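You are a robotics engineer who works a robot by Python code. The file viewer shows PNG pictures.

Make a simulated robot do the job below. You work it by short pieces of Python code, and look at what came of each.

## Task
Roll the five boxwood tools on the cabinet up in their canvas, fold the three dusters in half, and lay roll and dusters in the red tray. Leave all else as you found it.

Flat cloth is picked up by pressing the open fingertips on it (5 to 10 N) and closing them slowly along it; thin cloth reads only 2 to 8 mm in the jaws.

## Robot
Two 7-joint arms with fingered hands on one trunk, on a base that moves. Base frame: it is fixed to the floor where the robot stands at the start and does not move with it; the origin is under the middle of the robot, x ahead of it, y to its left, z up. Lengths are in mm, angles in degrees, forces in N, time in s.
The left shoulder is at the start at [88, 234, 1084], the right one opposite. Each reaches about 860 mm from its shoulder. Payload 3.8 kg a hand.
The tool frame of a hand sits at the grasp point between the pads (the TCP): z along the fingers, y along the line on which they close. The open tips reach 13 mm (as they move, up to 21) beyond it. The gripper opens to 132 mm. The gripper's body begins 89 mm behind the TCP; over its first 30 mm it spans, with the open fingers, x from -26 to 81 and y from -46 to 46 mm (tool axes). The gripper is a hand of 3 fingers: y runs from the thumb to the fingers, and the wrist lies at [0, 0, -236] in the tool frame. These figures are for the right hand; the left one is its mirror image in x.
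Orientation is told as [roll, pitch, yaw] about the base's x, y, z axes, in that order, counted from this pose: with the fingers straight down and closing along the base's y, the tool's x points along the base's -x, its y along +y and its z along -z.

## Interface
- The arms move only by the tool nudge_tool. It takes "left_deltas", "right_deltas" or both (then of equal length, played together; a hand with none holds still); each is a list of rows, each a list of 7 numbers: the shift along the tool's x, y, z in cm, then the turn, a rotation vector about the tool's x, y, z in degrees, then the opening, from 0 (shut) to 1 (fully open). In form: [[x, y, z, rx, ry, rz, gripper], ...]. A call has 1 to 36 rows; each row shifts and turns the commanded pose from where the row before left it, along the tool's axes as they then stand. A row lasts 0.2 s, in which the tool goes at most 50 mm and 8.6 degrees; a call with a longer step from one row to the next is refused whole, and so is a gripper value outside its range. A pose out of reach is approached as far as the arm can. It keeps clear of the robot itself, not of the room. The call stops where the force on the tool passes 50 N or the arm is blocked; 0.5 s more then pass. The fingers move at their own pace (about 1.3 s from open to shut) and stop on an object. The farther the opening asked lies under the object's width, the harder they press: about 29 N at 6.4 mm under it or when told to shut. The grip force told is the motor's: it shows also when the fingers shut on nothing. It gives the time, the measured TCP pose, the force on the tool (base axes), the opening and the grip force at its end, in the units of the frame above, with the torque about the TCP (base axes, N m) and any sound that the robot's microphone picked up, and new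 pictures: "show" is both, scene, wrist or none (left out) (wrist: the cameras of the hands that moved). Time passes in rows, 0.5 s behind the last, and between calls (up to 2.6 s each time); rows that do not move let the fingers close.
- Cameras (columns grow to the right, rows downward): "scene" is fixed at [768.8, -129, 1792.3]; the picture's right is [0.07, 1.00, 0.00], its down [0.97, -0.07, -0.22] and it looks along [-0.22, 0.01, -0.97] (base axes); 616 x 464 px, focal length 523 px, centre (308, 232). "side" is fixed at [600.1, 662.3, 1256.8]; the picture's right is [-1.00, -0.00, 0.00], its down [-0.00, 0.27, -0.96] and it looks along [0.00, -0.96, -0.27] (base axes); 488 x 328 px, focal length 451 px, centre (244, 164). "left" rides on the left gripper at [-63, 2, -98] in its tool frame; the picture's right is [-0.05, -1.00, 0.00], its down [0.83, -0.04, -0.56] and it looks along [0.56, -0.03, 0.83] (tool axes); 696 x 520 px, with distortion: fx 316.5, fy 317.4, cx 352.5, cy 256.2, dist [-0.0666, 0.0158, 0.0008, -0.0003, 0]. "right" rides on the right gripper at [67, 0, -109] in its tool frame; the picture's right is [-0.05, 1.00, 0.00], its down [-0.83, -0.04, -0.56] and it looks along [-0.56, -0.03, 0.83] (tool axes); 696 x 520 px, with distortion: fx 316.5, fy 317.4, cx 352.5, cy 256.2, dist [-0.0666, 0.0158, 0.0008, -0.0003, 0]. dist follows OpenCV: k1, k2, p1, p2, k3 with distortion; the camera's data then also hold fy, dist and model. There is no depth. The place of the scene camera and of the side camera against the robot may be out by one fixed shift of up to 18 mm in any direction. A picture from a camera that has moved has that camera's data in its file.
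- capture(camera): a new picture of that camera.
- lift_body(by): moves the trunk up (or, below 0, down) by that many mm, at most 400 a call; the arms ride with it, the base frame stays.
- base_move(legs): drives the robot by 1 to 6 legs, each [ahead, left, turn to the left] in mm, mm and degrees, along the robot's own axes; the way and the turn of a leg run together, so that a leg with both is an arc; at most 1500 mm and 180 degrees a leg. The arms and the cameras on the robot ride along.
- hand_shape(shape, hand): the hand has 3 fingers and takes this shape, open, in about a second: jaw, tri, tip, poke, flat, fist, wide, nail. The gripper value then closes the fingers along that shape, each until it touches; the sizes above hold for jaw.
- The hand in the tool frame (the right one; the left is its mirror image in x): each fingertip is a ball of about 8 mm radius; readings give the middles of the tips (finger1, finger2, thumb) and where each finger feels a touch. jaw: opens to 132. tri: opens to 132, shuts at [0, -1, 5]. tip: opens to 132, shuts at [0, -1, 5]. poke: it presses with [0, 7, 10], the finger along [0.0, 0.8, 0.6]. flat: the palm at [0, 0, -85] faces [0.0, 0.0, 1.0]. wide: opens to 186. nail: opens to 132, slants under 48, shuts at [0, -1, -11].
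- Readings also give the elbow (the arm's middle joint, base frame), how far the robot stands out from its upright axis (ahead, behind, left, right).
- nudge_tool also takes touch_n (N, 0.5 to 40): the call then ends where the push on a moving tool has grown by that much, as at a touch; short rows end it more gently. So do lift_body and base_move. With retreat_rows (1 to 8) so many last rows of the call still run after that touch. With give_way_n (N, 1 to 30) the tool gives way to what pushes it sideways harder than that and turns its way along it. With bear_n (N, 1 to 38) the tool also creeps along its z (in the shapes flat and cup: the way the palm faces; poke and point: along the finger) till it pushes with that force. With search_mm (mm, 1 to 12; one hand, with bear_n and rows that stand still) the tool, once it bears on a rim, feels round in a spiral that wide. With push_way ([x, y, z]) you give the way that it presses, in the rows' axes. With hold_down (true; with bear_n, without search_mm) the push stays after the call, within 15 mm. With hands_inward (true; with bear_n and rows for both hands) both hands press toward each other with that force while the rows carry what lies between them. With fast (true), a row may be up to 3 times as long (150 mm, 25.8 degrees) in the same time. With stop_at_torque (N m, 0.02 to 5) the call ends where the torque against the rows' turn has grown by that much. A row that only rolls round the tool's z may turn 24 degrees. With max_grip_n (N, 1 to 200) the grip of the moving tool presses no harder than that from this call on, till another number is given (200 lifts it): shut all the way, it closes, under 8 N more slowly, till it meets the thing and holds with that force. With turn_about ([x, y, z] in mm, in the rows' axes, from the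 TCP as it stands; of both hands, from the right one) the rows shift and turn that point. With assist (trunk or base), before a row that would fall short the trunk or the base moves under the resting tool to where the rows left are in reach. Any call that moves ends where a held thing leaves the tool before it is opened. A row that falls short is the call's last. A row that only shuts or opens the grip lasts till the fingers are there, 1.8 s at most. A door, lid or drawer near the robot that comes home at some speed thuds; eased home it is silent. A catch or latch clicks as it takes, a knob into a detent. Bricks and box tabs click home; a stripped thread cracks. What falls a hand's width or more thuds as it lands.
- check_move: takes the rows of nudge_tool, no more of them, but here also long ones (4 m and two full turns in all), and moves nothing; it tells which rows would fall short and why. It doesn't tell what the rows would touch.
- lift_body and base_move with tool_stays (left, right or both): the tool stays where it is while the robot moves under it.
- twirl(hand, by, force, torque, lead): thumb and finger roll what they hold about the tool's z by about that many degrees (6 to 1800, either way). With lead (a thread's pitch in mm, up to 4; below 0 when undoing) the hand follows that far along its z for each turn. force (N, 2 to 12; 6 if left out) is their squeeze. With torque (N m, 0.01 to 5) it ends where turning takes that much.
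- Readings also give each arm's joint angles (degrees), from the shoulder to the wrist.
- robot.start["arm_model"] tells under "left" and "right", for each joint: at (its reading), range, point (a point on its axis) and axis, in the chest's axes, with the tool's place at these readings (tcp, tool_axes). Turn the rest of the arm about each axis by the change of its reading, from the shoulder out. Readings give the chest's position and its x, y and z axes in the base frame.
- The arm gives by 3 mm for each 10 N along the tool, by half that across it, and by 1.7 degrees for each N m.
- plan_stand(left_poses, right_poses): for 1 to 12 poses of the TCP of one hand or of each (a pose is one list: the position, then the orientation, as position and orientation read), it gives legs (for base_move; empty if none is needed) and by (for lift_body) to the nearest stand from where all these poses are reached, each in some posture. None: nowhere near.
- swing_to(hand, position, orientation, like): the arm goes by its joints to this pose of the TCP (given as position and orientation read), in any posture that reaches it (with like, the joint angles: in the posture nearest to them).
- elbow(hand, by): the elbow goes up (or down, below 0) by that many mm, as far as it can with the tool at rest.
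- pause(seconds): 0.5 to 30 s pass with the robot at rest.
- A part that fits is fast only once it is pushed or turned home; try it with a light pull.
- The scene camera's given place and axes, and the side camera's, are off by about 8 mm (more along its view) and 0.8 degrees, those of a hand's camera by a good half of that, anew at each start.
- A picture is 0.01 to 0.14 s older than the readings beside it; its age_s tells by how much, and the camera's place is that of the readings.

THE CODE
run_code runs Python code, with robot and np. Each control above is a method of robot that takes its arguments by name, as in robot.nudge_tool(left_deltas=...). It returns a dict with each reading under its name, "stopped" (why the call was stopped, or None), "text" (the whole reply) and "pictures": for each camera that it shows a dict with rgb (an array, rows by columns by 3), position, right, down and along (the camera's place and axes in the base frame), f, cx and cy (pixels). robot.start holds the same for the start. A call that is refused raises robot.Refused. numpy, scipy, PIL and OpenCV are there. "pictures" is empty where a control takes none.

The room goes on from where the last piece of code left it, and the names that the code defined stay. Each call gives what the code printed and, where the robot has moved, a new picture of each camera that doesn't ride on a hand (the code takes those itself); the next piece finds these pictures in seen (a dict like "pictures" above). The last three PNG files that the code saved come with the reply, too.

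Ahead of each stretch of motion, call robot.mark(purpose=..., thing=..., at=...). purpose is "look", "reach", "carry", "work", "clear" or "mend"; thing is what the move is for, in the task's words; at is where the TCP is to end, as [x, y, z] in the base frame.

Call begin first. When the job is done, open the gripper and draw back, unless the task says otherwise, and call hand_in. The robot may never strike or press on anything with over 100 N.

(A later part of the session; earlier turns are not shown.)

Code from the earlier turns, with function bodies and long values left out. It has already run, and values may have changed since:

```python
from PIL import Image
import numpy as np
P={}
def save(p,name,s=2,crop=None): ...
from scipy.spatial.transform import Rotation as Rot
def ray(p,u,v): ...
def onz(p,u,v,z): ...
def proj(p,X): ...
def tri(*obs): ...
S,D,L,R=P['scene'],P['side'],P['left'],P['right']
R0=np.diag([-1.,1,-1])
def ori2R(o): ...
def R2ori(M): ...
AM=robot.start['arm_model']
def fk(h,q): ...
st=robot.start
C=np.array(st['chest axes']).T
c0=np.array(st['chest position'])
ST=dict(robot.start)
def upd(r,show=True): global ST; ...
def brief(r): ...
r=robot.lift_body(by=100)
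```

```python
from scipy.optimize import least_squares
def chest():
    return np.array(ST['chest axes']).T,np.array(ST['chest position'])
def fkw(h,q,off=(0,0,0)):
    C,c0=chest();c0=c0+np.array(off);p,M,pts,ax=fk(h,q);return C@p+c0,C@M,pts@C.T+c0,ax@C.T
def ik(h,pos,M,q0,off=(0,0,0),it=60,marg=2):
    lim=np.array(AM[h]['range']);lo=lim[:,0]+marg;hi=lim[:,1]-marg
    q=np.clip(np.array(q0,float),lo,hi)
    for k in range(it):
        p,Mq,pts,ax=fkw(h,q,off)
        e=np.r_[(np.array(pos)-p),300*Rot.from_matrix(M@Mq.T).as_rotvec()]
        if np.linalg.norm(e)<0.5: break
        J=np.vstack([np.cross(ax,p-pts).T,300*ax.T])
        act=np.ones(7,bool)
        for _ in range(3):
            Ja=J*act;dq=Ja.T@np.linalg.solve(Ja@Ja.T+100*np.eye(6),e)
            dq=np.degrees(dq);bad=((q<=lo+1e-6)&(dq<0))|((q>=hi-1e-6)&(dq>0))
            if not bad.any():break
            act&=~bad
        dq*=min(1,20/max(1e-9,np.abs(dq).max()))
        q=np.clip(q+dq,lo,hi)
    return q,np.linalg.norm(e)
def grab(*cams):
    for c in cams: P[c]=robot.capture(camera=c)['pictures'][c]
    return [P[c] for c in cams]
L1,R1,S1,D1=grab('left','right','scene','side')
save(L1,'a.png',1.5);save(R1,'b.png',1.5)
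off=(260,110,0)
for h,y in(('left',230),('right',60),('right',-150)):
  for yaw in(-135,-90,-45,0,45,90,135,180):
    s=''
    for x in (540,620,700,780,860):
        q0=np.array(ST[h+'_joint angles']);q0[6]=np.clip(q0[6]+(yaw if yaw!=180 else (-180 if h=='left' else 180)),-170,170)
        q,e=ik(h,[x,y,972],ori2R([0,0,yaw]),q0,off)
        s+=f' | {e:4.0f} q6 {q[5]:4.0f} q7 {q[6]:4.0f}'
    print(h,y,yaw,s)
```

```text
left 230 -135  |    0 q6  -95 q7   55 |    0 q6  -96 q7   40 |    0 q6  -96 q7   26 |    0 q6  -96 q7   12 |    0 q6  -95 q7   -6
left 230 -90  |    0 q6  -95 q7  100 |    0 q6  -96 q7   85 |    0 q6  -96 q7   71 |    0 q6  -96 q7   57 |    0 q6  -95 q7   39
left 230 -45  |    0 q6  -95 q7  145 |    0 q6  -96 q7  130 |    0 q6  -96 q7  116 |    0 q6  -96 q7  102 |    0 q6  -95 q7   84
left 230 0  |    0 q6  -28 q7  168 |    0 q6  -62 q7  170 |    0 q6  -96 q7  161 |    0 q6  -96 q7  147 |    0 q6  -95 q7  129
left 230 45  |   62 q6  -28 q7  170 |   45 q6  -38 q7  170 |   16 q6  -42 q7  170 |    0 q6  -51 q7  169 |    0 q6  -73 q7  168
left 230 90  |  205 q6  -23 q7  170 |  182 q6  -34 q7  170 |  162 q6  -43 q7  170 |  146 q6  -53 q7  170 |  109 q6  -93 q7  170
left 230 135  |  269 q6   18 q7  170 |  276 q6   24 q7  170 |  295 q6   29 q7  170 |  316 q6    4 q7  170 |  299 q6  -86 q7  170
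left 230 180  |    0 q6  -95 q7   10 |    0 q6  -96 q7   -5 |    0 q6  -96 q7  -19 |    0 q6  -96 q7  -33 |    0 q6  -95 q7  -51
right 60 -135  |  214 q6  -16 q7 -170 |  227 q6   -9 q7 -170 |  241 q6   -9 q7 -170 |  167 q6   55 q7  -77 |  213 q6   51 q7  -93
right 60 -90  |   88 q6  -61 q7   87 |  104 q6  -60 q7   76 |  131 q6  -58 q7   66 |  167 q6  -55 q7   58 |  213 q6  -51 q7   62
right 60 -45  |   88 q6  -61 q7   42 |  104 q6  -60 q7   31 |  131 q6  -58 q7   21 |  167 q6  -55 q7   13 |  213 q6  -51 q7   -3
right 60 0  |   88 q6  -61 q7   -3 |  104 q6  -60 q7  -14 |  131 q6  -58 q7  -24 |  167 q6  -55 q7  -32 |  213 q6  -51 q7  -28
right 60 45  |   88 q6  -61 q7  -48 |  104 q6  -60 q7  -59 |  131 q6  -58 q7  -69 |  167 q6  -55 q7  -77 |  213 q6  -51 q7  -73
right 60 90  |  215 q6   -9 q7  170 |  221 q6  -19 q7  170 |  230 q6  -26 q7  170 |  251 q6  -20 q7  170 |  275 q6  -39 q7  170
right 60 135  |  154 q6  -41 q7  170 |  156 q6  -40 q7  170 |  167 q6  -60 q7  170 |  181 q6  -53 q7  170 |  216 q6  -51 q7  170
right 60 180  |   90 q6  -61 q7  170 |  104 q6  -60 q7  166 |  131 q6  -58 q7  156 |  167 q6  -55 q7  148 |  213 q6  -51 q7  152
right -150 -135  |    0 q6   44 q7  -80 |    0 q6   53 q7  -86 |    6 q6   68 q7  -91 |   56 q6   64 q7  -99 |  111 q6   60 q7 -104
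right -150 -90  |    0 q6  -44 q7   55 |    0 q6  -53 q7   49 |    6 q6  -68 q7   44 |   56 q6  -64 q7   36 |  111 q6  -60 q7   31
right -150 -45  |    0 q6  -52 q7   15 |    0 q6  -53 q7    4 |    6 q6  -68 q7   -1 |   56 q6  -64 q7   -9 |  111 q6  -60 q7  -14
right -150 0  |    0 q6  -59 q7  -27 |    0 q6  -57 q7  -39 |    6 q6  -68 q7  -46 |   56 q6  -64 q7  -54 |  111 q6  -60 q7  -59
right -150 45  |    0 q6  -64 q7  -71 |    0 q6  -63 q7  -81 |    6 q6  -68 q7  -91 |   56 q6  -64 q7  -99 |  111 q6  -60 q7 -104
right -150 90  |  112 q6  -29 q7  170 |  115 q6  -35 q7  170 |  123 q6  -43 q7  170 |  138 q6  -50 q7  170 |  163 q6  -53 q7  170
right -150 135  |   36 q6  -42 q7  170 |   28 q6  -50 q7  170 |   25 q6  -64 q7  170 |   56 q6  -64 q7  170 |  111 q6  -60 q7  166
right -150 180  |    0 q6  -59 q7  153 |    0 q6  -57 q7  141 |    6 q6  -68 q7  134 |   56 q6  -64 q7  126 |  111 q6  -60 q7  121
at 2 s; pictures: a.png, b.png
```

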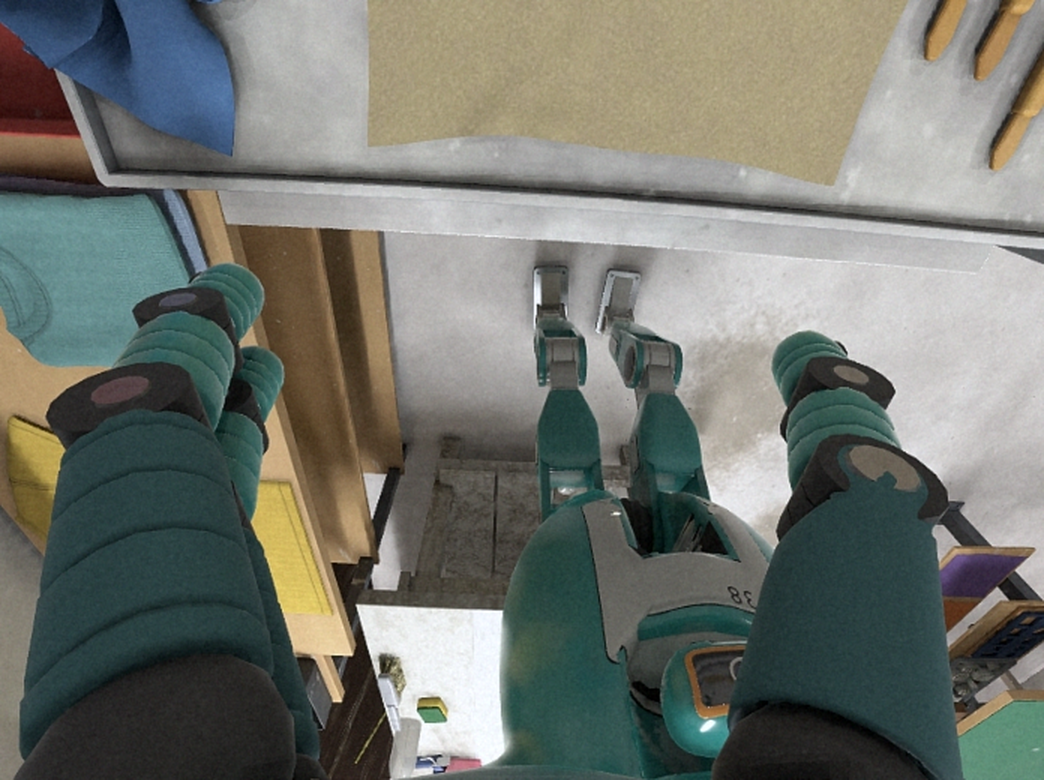

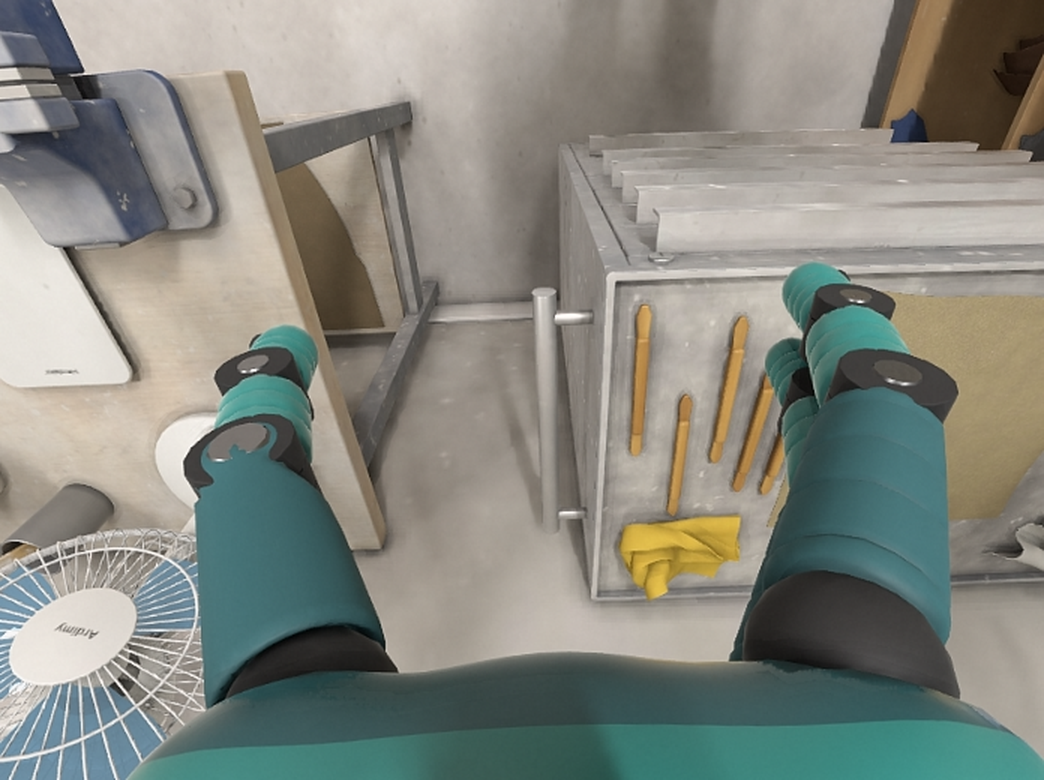

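```python
k=1/1.5
print('canvas nr',tri((L,948*k,230*k),(L1,835*k,185*k),(R,932*k,346*k)))
print('canvas nl',tri((L,299*k,176*k),(L1,368*k,147*k)))
print('blue corner',tri((L,110*k,190*k),(L1,233*k,156*k)))
print('tool1 near',tri((R,671*k,366*k),(R1,644*k,304*k),(L1,993*k,169*k)))
print('tool1 far',tri((R,654*k,531*k),(R1,636*k,456*k)))
print('bench corner',tri((L,334*k,715*k),(L1,354*k,653*k)))
print('yellow mat',tri((L,309*k,679*k),(L1,331*k,614*k)))
for z in (700,750,800,850):
    print(z,onz(L1,354*k,653*k,z).round(),onz(L1,217*k,192*k,z).round(),onz(L1,78*k,130*k,z).round(),onz(S1,592,10,z).round())
print('cab corner nl',onz(L1,100*k,185*k,975).round(),'far r',onz(R1,592*k,600*k,975).round(),'near r',onz(R1,607*k,273*k,975).round(),'grey',onz(R1,1020*k,545*k,965).round())
rng=np.random.default_rng(0)
def postures(h,pos,M,off=(0,0,0),n=80):
    lim=np.array(AM[h]['range']);out=[]
    for i in range(n):
        q,e=ik(h,pos,M,rng.uniform(lim[:,0],lim[:,1]),off)
        if e<1:
            m=np.minimum(q-lim[:,0],lim[:,1]-q).min();out.append((m,q,fkw(h,q,off)[2][3]))
    out.sort(key=lambda t:-t[0]);return out
for h,pos,yaw in(('right',[620,-150,972],0),('right',[700,60,972],0),('left',[700,230,972],-90)):
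    print(h,pos)
    for m,q,el in postures(h,pos,ori2R([0,0,yaw]),off)[:10]: print('  ',round(m),q.round(),el.round())
```

```text
canvas nr (array([ 5.225e+02, -5.000e-01,  9.608e+02]), [0.9, 1.2, 1.5])
canvas nl (array([525.9, 292.6, 950.4]), [0.3, 0.3])
blue corner (array([519.5, 375.1, 958.8]), [0.2, 0.2])
tool1 near (array([ 548.5, -165.4,  907.7]), [11.7, 6.5, 17.1])
tool1 far (array([ 705. , -177.4,  959.1]), [0.4, 0.4])
bench corner (array([-362.4,  479.9,  835.5]), [0.8, 0.8])
yellow mat (array([-220.9,  492.8,  838. ]), [1.3, 1.3])
700 [-654.  568.  700.] [435. 555. 700.] [498. 696. 700.] [ 27. 596. 700.]
750 [-547.  535.  750.] [447. 524. 750.] [504. 652. 750.] [ 61. 563. 750.]
800 [-439.  502.  800.] [459. 492. 800.] [511. 608. 800.] [ 95. 530. 800.]
850 [-332.  470.  850.] [471. 460. 850.] [518. 564. 850.] [129. 497. 850.]
cab corner nl [504. 455. 975.] far r [ 949. -220.  975.] near r [ 493. -218.  975.] grey [892. 349. 965.]
right [620, -150, 972]
   17 [ 73.  80. -57. 127.  94. -89. -27.] [ 460. -403. 1210.]
   17 [ 120.   82. -116.  127.  102.  -65.  -30.] [ 458. -371. 1328.]
   17 [ 83.  83. -70. 127. -84.  84. 153.] [ 459. -400. 1239.]
   17 [ 89.  84. -77. 127. -83.  80. 152.] [ 458. -397. 1254.]
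   14 [ 59.  73. -38. 126. -90. 101. 154.] [ 464. -399. 1152.]
   14 [ 134.   77. -133.  126.  -73.   56.  147.] [ 459. -347. 1366.]
   11 [  56.   71.  -34.  126.   89. -104.  -26.] [ 466. -396. 1137.]
   9 [ 137.   75. -138.  126.  109.  -53.  -34.] [ 460. -336. 1379.]
   9 [ 54.  69. -31. 126. -92. 106. 154.] [ 467. -393. 1125.]
   8 [-52. 139.  56. 119. -70.  62. 143.] [ 438. -349. 1337.]
right [700, 60, 972]
   32 [ 125.   40. -115.   99.  120.  -58.  -23.] [ 573. -169. 1353.]
   32 [100.  43. -81.  99.  97. -83. -14.] [ 599. -220. 1240.]
   31 [ 99.  43. -79.  99.  97. -84. -14.] [ 599. -220. 1234.]
   25 [ 130.   38. -122.   99.  127.  -53.  -27.] [ 565. -152. 1371.]
   22 [ 91.  41. -69.  99.  90. -93. -14.] [ 601. -222. 1194.]
   19 [ 130.   37. -122.   99.  -53.   53.  153.] [ 565. -151. 1372.]
   17 [ 136.   33. -130.   98.  -43.   48.  146.] [ 552. -123. 1393.]
   12 [ 119.   42. -107.   99.  -66.   64.  160.] [ 582. -188. 1327.]
   10 [  81.   36.  -54.   98.   81. -105.  -15.] [ 599. -212. 1137.]
   9 [  81.   35.  -53.   98.   80. -106.  -15.] [ 599. -211. 1131.]
left [700, 230, 972]
   39 [ 118.   53. -108.  105.  -70.   65. -114.] [ 563.  468. 1326.]
   39 [ 118.   53. -108.  105.  111.  -64.   66.] [ 562.  467. 1327.]
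   35 [ 120.   52. -112.  105.  113.  -62.   65.] [ 560.  461. 1338.]
   34 [ 121.   52. -113.  105.  113.  -61.   64.] [ 560.  459. 1340.]
   34 [  99.   55.  -83.  105.  -82.   81. -110.] [ 573.  497. 1250.]
   29 [ 125.   51. -118.  105.  -63.   58. -118.] [ 556.  447. 1355.]
   29 [ 94.  54. -76. 105.  95. -86.  71.] [ 575.  501. 1225.]
   27 [ 126.   50. -120.  105.  -62.   57. -118.] [ 555.  443. 1360.]
   24 [ 129.   48. -123.  105.  121.  -54.   60.] [ 552.  433. 1370.]
   19 [ 84.  51. -62. 105.  89. -96.  71.] [ 576.  501. 1178.]
at 2 s; pictures: none, as the robot has not moved
```

```python
from scipy.interpolate import PchipInterpolator
from scipy.spatial.transform import Slerp
GR={'left':1.0,'right':1.0}
def pose(h): return np.array(ST[h+'_position'],float),ori2R(ST[h+'_orientation'])
def asR(o): 
    o=np.array(o,float); return o if o.shape==(3,3) else ori2R(o)
def torows(p0,M0,seq):
    rows=[];p,M=np.array(p0,float),M0
    for (p1,M1,g) in seq:
        d=M.T@(np.array(p1)-p)/10;rv=Rot.from_matrix(M.T@M1).as_rotvec(degrees=True)
        rows.append([*map(float,d),*map(float,rv),float(np.clip(g,0,1))]);p,M=np.array(p1,float),M1
    return rows
def curve(h,wps,start=None):
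    p0,M0=start if start else pose(h)
    ps=[p0];Ms=[M0];gs=[GR[h]]
    for w in wps:
        ps.append(np.array(w[0],float));Ms.append(asR(w[1]) if len(w)>1 and w[1] is not None else Ms[-1]);gs.append(w[2] if len(w)>2 and w[2] is not None else gs[-1])
    seg=[max(np.linalg.norm(ps[i+1]-ps[i]),5.5*np.degrees(Rot.from_matrix(Ms[i].T@Ms[i+1]).magnitude()),150*abs(gs[i+1]-gs[i]),1) for i in range(len(wps))]
    return np.array(ps),Ms,np.array(gs),np.array(seg)
def sample(cv,seg,n,ease=True):
    ps,Ms,gs,_=cv;s=np.r_[0,np.cumsum(seg)];u=np.arange(1,n+1)/n
    if ease and n>3:
        w=np.minimum(1,np.minimum(np.arange(n)+1,n-np.arange(n))/2.5);u=np.cumsum(w)/w.sum()
    t=np.clip(u*s[-1],0,s[-1])
    pp=PchipInterpolator(s,ps)(t);RR=Slerp(s,Rot.from_matrix(np.array(Ms)))(t).as_matrix();gg=np.interp(t,s,gs)
    return list(zip(pp,RR,gg))
def plan(left=None,right=None,step=40,ease=True,n=None,start={}):
    cv={h:curve(h,w,start.get(h)) for h,w in(('left',left),('right',right)) if w}
    segs={h:c[3] for h,c in cv.items()}
    if len(cv)==2 and len(left)==len(right):
        m=np.maximum(segs['left'],segs['right']);segs={'left':m,'right':m}
    N=n or int(np.ceil(max(s.sum() for s in segs.values())/step+(1.2 if ease else 0)))
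    while True:
        seqs={h:sample(cv[h],segs[h],N,ease) for h in cv}
        rows={h:torows(cv[h][0][0],cv[h][1][0],seqs[h]) for h in cv}
        if all(np.linalg.norm(r[:3])<4.9 and np.linalg.norm(r[3:6])<8.5 for h in rows for r in rows[h]):break
        N+=1
    return rows,seqs
def run(rows,show=None,quiet=False,**kw):
    N=len(next(iter(rows.values())));r=None
    for i in range(0,N,36):
        a={h+'_deltas':rows[h][i:i+36] for h in rows}
        if show and i+36>=N:a['show']=show
        r=robot.nudge_tool(**a,**kw);upd(r,False)
        for h in rows:GR[h]=rows[h][i:i+36][-1][6]
        if r['stopped']:break
    for c,p in r['pictures'].items():P[c]=p
    if not quiet:brief(r)
    return r
def go(left=None,right=None,step=40,ease=True,n=None,hold=0,start={},**kw):
    rows,seqs=plan(left,right,step,ease,n,start)
    for h in rows: rows[h]+=[[0,0,0,0,0,0,rows[h][-1][6]]]*hold
    return run(rows,**kw)
def chk(left=None,right=None,step=40):
    rows,_=plan(left,right,step,n=None)
    if len(next(iter(rows.values())))>36: rows,_=plan(left,right,step,n=36,ease=False)
    print(robot.check_move(**{h+'_deltas':rows[h][:36] for h in rows})['text'])
for m,q,el in postures('right',[400,-215,1080],ori2R([0,0,0]))[:6]: print('  ',round(m),q.round(),el.round())
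chk(left=[([400,250,1170],[0,0,-90])])
robot.mark(purpose='reach',thing='boxwood tools',at=[400,-215,1090])
r=robot.swing_to(hand='right',position=[400,-215,1090],orientation=[0,0,0],like=[110,65,-90,110,100,-85,-25]);upd(r)
print(r['text'])
```

```text
30 [119.  76. -94. 114. 114. -84. -31.] [ 223. -456. 1338.]
   23 [117.  76. -91. 114. -67.  85. 149.] [ 225. -457. 1332.]
   20 [ 99.  74. -68. 114. 108. -95. -27.] [ 242. -467. 1281.]
   12 [ 149.   67. -135.  113.  129.  -64.  -44.] [ 193. -399. 1430.]
   11 [ 150.   66. -136.  113.  130.  -64.  -44.] [ 193. -397. 1432.]
   11 [  87.   70.  -52.  114.  104. -104.  -24.] [ 257. -465. 1237.]
every row is in reach
left fingertips at the last pose, as now bent (base frame): [[472.0, 238.0, 1168.0], [472.0, 262.0, 1168.0], [323.0, 250.0, 1168.0]]
t 7.2 stopped: None
  left [506.6, 191.0, 1172.9] [0.1, 0.2, 0.1] F [0.0, 0.1, 0.1] w 131.8 gf 0.1 q [103.0, 53.3, -55.2, 76.5, 98.3, -115.2, 139.6]
  right [400.0, -215.2, 1089.9] [-0.1, -0.1, 0.0] F [-0.1, 0.0, 0.1] w 131.8 gf 0.0 q [109.9, 75.6, -80.4, 113.3, 111.9, -90.4, -29.0]
time: 7.2
left_position: [506.6, 191.0, 1172.9]
left_orientation: [0.1, 0.2, 0.1]
left_contact_force: [0.0, 0.1, 0.1]
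left_torque: [-0.02, 0.0, 0.0]
left_grip_width: 131.8
left_finger_force: 0.1
left_shape: jaw
left_fingertips: [[-11.5, 74.7, 5.3], [12.2, 73.7, 4.8], [-0.5, -74.7, 4.0]]
left_joint angles: [103.0, 53.3, -55.2, 76.5, 98.3, -115.2, 139.6]
left_elbow: [310.9, 374.8, 1280.2]
right_position: [400.0, -215.2, 1089.9]
right_orientation: [-0.1, -0.1, 0.0]
right_contact_force: [-0.1, 0.0, 0.1]
right_torque: [0.0, -0.01, 0.01]
right_grip_width: 131.8
right_finger_force: 0.0
right_shape: jaw
right_fingertips: [[11.9, 74.3, 5.5], [-12.1, 73.9, 5.4], [0.1, -74.7, 3.8]]
right_joint angles: [109.9, 75.6, -80.4, 113.3, 111.9, -90.4, -29.0]
right_elbow: [230.9, -462.0, 1313.0]
trunk travel left (down, up): [-475.0, 7.0]
robot x, y, heading: [4.1, -1.8, 0.0]
stands out: [590.0, 280.0, 450.0, 530.0]
chest position: [-11.8, 0.0, 1178.6]
chest axes: [[0.9882, 0.0, -0.1529], [0.0, 1.0, 0.0], [0.1529, 0.0, 0.9882]]
at 7 s; pictures: scene, side
```

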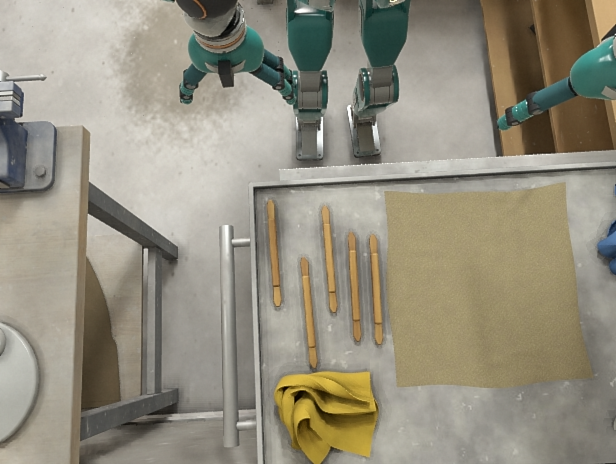

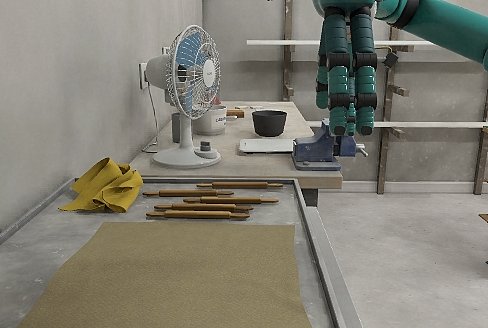

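```python
R2,=grab('right')
robot.mark(purpose='reach',thing='canvas',at=[400,280,1170])
go(left=[([400,280,1170],[0,0,-90],0.6)],right=[([400,-215,1090],[0,0,0],0.3)])
print(ST['left_fingertips'],ST['right_fingertips'])
L2,=grab('left')
robot.mark(purpose='reach',thing='boxwood tools',at=[660,-75,1090])
r=robot.base_move(legs=[[260,140,0]]);upd(r);print(ST['robot x, y, heading'],ST['chest position'],ST['stands out'])
L3,R3,S3,D3=grab('left','right','scene','side')
print(S3['position'],D3['position'])
save(L2,'a.png',1.5);save(L3,'b.png',1.5);save(R3,'c.png',1.5)
```

```text
t 10.5 stopped: None
  left [399.6, 280.2, 1169.8] [0.3, -0.2, -90.1] F [-0.5, 1.6, -2.3] w 78.9 gf 0.0 q [104.5, 81.3, -63.1, 104.8, 114.1, -107.1, 52.0]
  right [400.0, -215.2, 1089.9] [-0.1, 0.0, 0.0] F [-0.1, -0.1, 0.1] w 37.7 gf 0.0 q [109.8, 75.5, -80.4, 113.2, 111.9, -90.4, -29.0]
[[-11.6, 45.9, 4.0], [12.0, 45.8, 5.0], [0.1, -48.4, 5.0]] [[11.8, 28.6, 4.3], [-12.8, 27.1, 5.3], [-0.5, -26.6, 3.7]]
t 13.0 stopped: None
  left [664.5, 419.0, 1168.6] [0.0, 0.0, -90.0] F [-0.8, 1.6, -2.4] w 79.4 gf 0.0 q [104.5, 81.0, -63.2, 104.6, 114.0, -107.3, 52.2]
  right [663.6, -75.5, 1089.4] [0.1, 0.2, -0.1] F [0.1, 0.0, 0.0] w 39.1 gf 0.1 q [109.7, 75.5, -80.4, 113.1, 112.1, -90.4, -29.2]
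[262.7, 141.0, -0.2] [251.9, 140.1, 1178.9] [470.0, 280.0, 550.0, 530.0]
[ 768.8 -129.  1792.3] [ 600.1  662.3 1256.8]
at 13 s; pictures: scene, side, a.png, b.png, c.png
```

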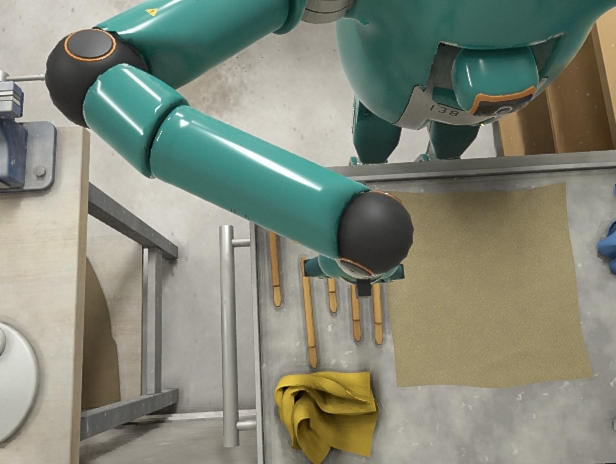

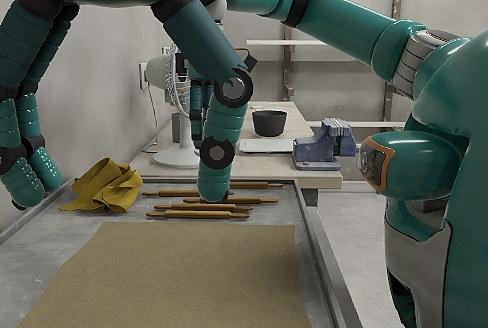

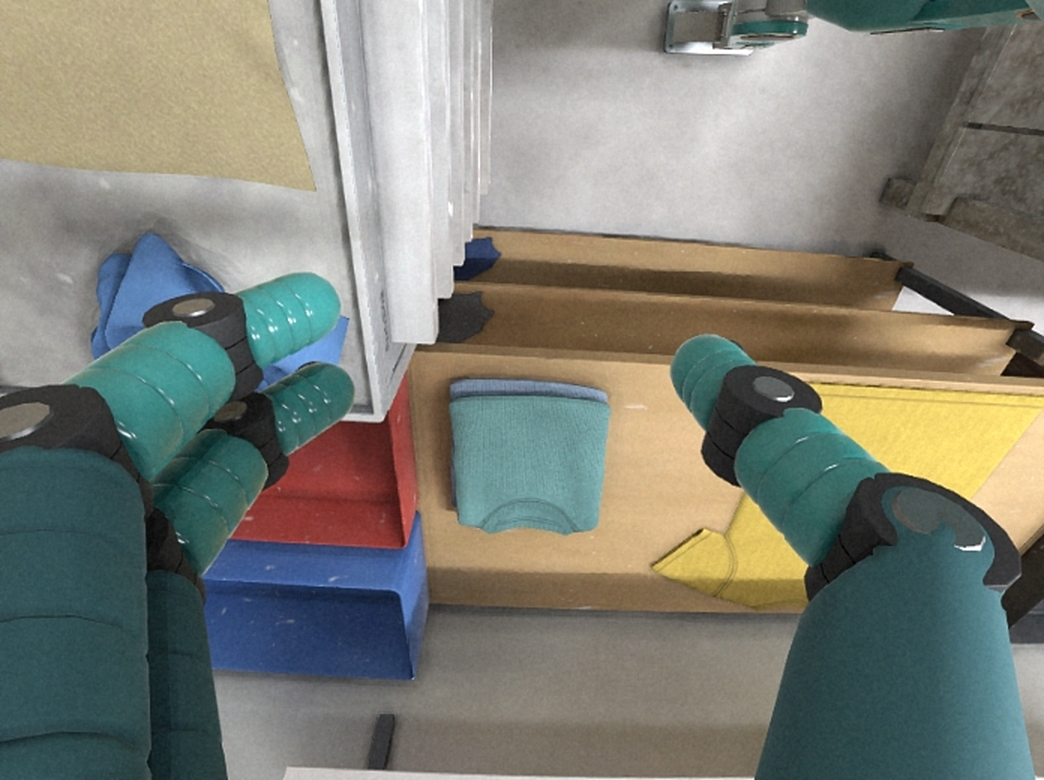

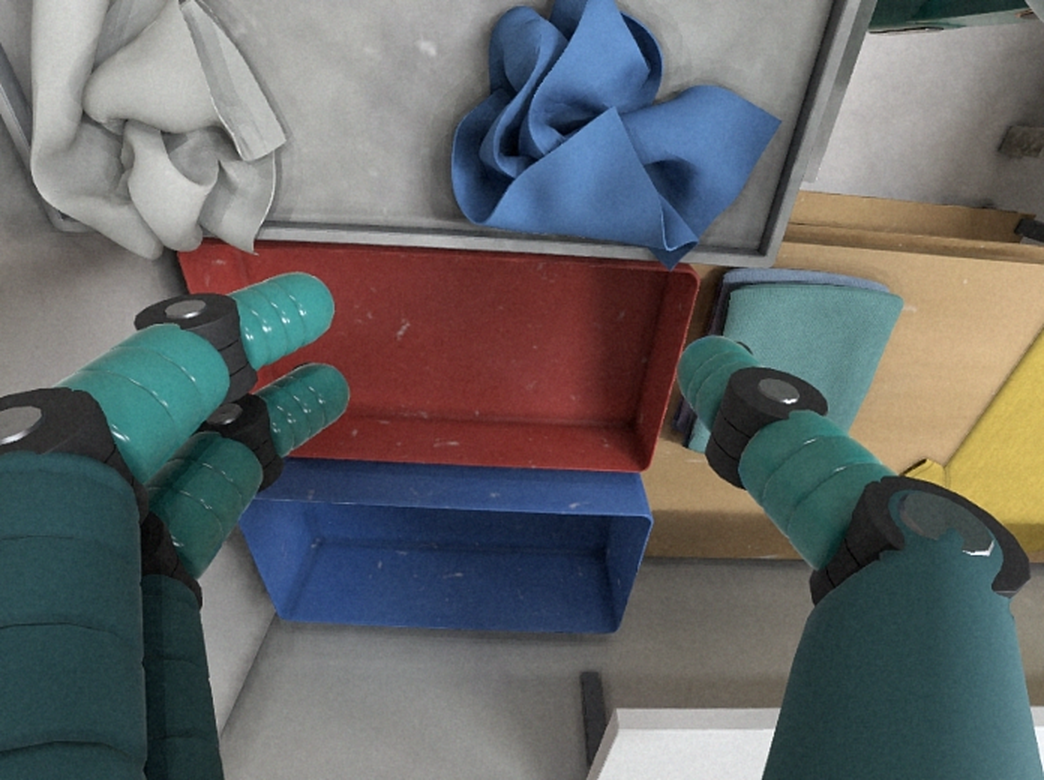

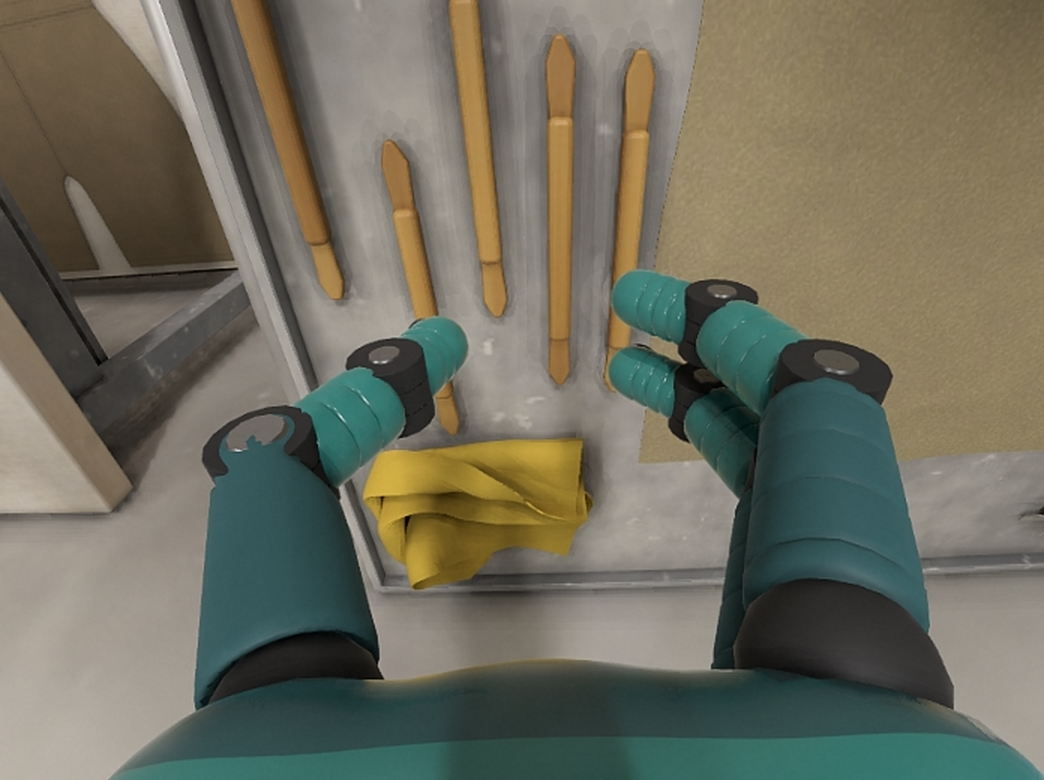

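```python
print('tray rim near-left',tri((L2,406*k,547*k),(L3,648*k,470*k)))
print('blue box rim',tri((L2,402*k,590*k),(L3,652*k,516*k)),tri((L2,415*k,679*k),(L3,616*k,632*k)))
print('tray floor near-left',tri((L2,394*k,492*k),(L3,637*k,425*k)))
print('cab corner',tri((L2,384*k,420*k),(L3,775*k,266*k)))
print('blue corner',tri((L2,348*k,318*k),(L3,781*k,121*k)))
save(R2,'a.png',3,(380,0,696,330));save(R3,'b.png',3,(130,0,480,330));save(L3,'c.png',2.5,(0,0,560,330))
```

```text
tray rim near-left (array([519.7, 699.3, 901. ]), [0.1, 0.1])
blue box rim (array([518.8, 724.7, 940.9]), [0.7, 0.7]) (array([521.9, 936.4, 945.9]), [0.4, 0.4])
tray floor near-left (array([535.1, 656.6, 866.3]), [9.3, 9.3])
cab corner (array([498.7, 453.7, 968.9]), [0.3, 0.3])
blue corner (array([517.3, 372. , 958.8]), [0.4, 0.4])
at 13 s; pictures: a.png, b.png, c.png
```

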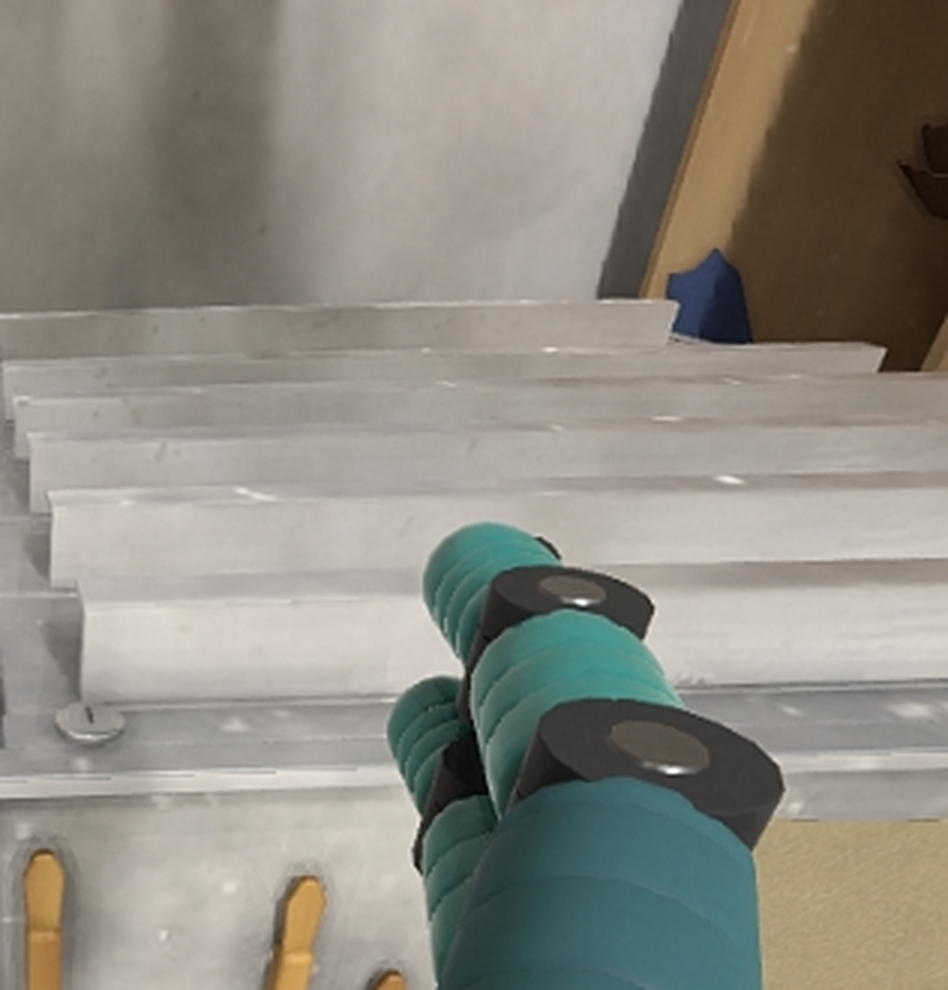

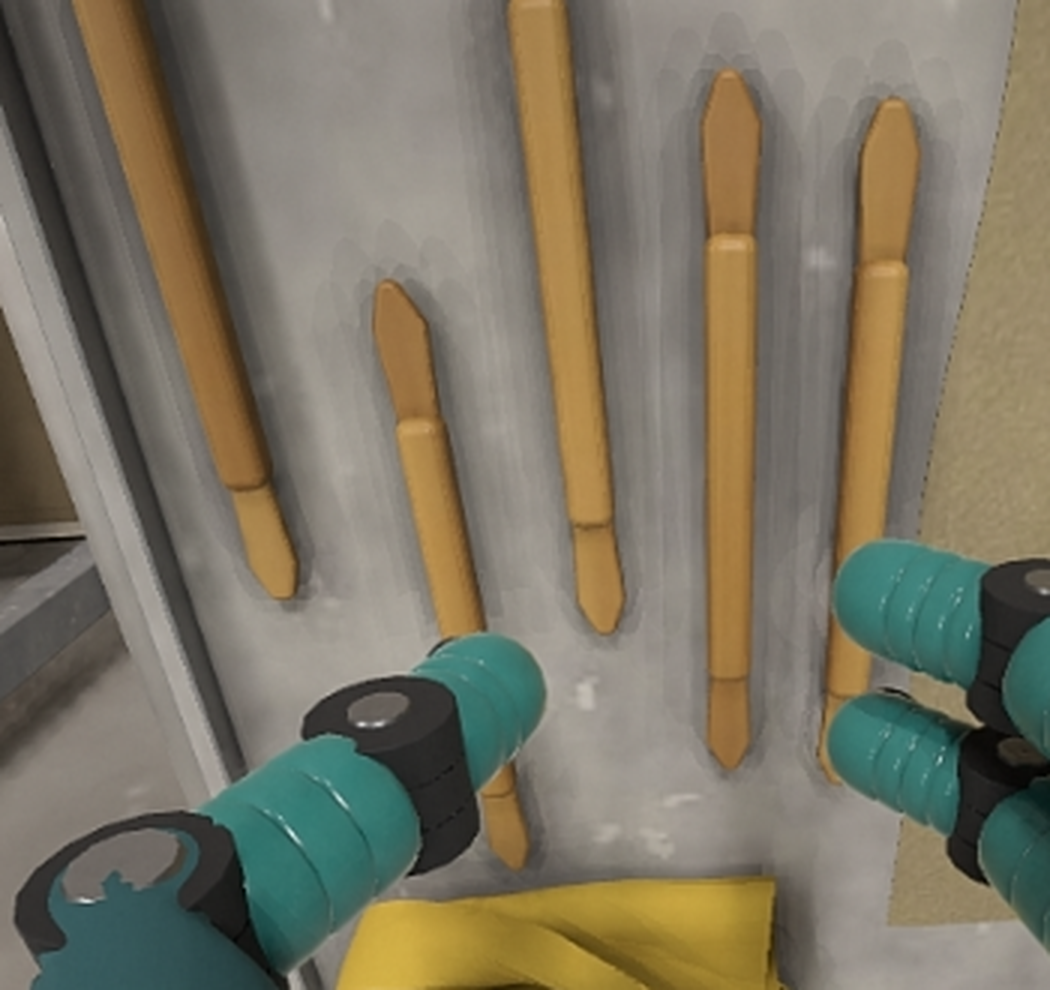

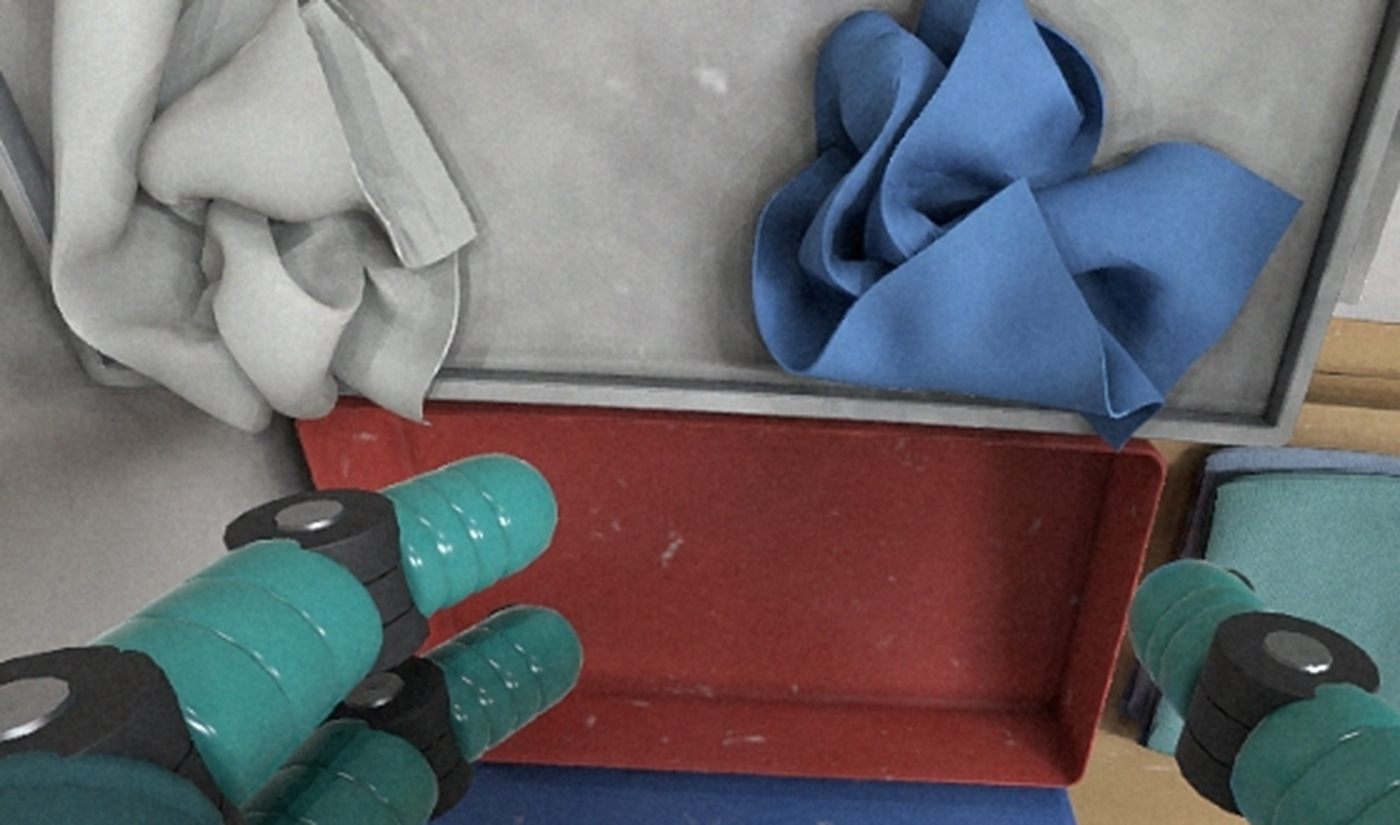

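```python
def c3(u,v): return 130+u/3,v/3
for nm,uv in dict(nr=(1165/2.5,455/2.5),nl=(1080/2.5,786/2.5),fr=(297/2.5,410/2.5)).items(): print(nm,onz(L3,*uv,901).round())
print('floor',onz(L3,1060/2.5,708/2.5,841).round(),onz(L3,1105/2.5,455/2.5,841).round())
far=[c3(288,600),c3(520,870),c3(608,633),c3(730,771),c3(835,786)]
farR1=[(636*k,456*k),(673*k,515*k),(714*k,463*k),(735*k,492*k),(763*k,494*k)]
for a,b in zip(far,farR1): print(tri((R3,*a),(R1,*b)),onz(R3,*a,965).round(1))
near={2:c3(385,280),4:c3(728,69),5:c3(895,97)}
for i,a in near.items(): print(i,onz(R3,*a,965).round(1))
print('near1',onz(R2,380+43/3,850/3,965).round(1),'near3',onz(R2,380+312/3,877/3,965).round(1))
print('handle 4',onz(R3,*c3(706,400),965).round(1),onz(R3,*c3(755,400),965).round(1),onz(R3,*c3(730,240),970).round(1),onz(R3,*c3(730,678),970).round(1))
print('canvas edge',[onz(R3,*c3(*p),960).round(1) for p in((1017,5),(965,290),(922,530),(889,926))])
sc=[((270.5,200),(278,307)),((304.5,257),(314,368.5)),((325.5,205.5),(334,313.5)),((352,232),(357.5,342)),((373.5,234),(379.5,344.5))]
for a,b in sc: print(onz(S1,*a,965).round(1),onz(S1,*b,965).round(1))
print([onz(S1,*p,960).round(1) for p in((385,191),(565,182.5),(593,377),(397,386.5))])
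```

```text
nr [520. 486. 901.]
nl [519. 701. 901.]
fr [929. 482. 901.]
floor [523. 688. 841.] [529. 509. 841.]
(array([ 693. , -179.8,  971.1]), [0.6, 0.6]) [ 694.9 -182.2  965. ]
(array([ 784.1, -131. ,  973.8]), [0.6, 0.6]) [ 790.5 -132.9  965. ]
(array([706.3, -97. , 973.1]), [0.5, 0.5]) [709.7 -97.4 965. ]
(array([751.1, -66.1, 973.7]), [0.7, 0.7]) [756.3 -65.3 965. ]
(array([754.6, -35.7, 976.7]), [0.5, 0.5]) [763.4 -34.  965. ]
2 [ 619.9 -139.8  965. ]
4 [585.  -62.1 965. ]
5 [591.4 -27.8 965. ]
near1 [ 524.9 -186.2  965. ] near3 [540.7 -98.6 965. ]
handle 4 [650.4 -68.9 965. ] [651.  -57.3 965. ] [616.2 -62.7 970. ] [722.5 -65.  970. ]
canvas edge [array([576.1,  -2.8, 960. ]), array([629.7,  -8.3, 960. ]), array([686.9, -13.6, 960. ]), array([826.1, -12.1, 960. ])]
[ 522.7 -174.2  965. ] [ 698.2 -171.5  965. ]
[ 621.4 -124.7  965. ] [ 795.3 -121.6  965. ]
[538.2 -84.6 965. ] [714.2 -84.5 965. ]
[585.6 -45.1 965. ] [760.2 -51.6 965. ]
[591.3 -10.6 965. ] [766.3 -18.  965. ]
[array([518.6,  16.2, 960. ]), array([524.1, 317.3, 960. ]), array([837. , 304.9, 960. ]), array([830.6,   3.2, 960. ])]
at 13 s; pictures: none, as the robot has not moved
```

```python
from PIL import ImageDraw
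def tips(h):
    p,M=pose(h);return np.array(ST[h+'_fingertips'])@M.T+p
def draw(p,name,s=2,crop=None,pts=(),circ=(),lines=(),grid=None):
    im=Image.fromarray(p['rgb']);x0=y0=0
    if crop: im=im.crop(crop);x0,y0=crop[:2]
    im=im.resize((int(im.width*s),int(im.height*s)),Image.BICUBIC);d=ImageDraw.Draw(im)
    T=lambda uv:((uv[0]+.5-x0)*s,(uv[1]+.5-y0)*s)
    for X in pts:
        u,v=T(proj(p,X)[0]);d.line([u-6,v,u+6,v],fill='red');d.line([u,v-6,u,v+6],fill='red')
    for X,r in circ:
        X=np.array(X,float);w=X-p['position'];w/=np.linalg.norm(w);a=np.cross(w,[1,0.3,0.2]);a/=np.linalg.norm(a);b=np.cross(w,a)
        th=np.linspace(0,2*np.pi,40);d.line([T(q) for q in proj(p,X+r*(np.outer(np.cos(th),a)+np.outer(np.sin(th),b)))],fill='red')
    for ln in lines:
        ln=np.array(ln,float);Q=np.vstack([np.linspace(ln[i],ln[i+1],12) for i in range(len(ln)-1)]);d.line([T(q) for q in proj(p,Q)],fill='magenta')
    if grid:
        z,xs,ys=grid
        for x in xs:
            for y in ys:
                if (np.array([x,y,z])-p['position'])@p['along']<30: continue
                u,v=T(proj(p,[x,y,z])[0]);d.ellipse([u-1.5,v-1.5,u+1.5,v+1.5],fill='red')
                if x%100==0 and y%100==0:d.text((u+3,v-5),f'{x},{y}',fill='black')
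    im.save(name)
draw(R3,'a.png',4,(220,150,520,320),circ=[(t,8) for t in tips('right')])
draw(L3,'b.png',3,(120,150,560,320),circ=[(t,8) for t in tips('left')])
draw(D3,'c.png',6,(0,0,260,220),circ=[(t,8) for t in tips('left')]+[(t,8) for t in tips('right')])
```

```text
at 13 s; pictures: a.png, b.png, c.png
```

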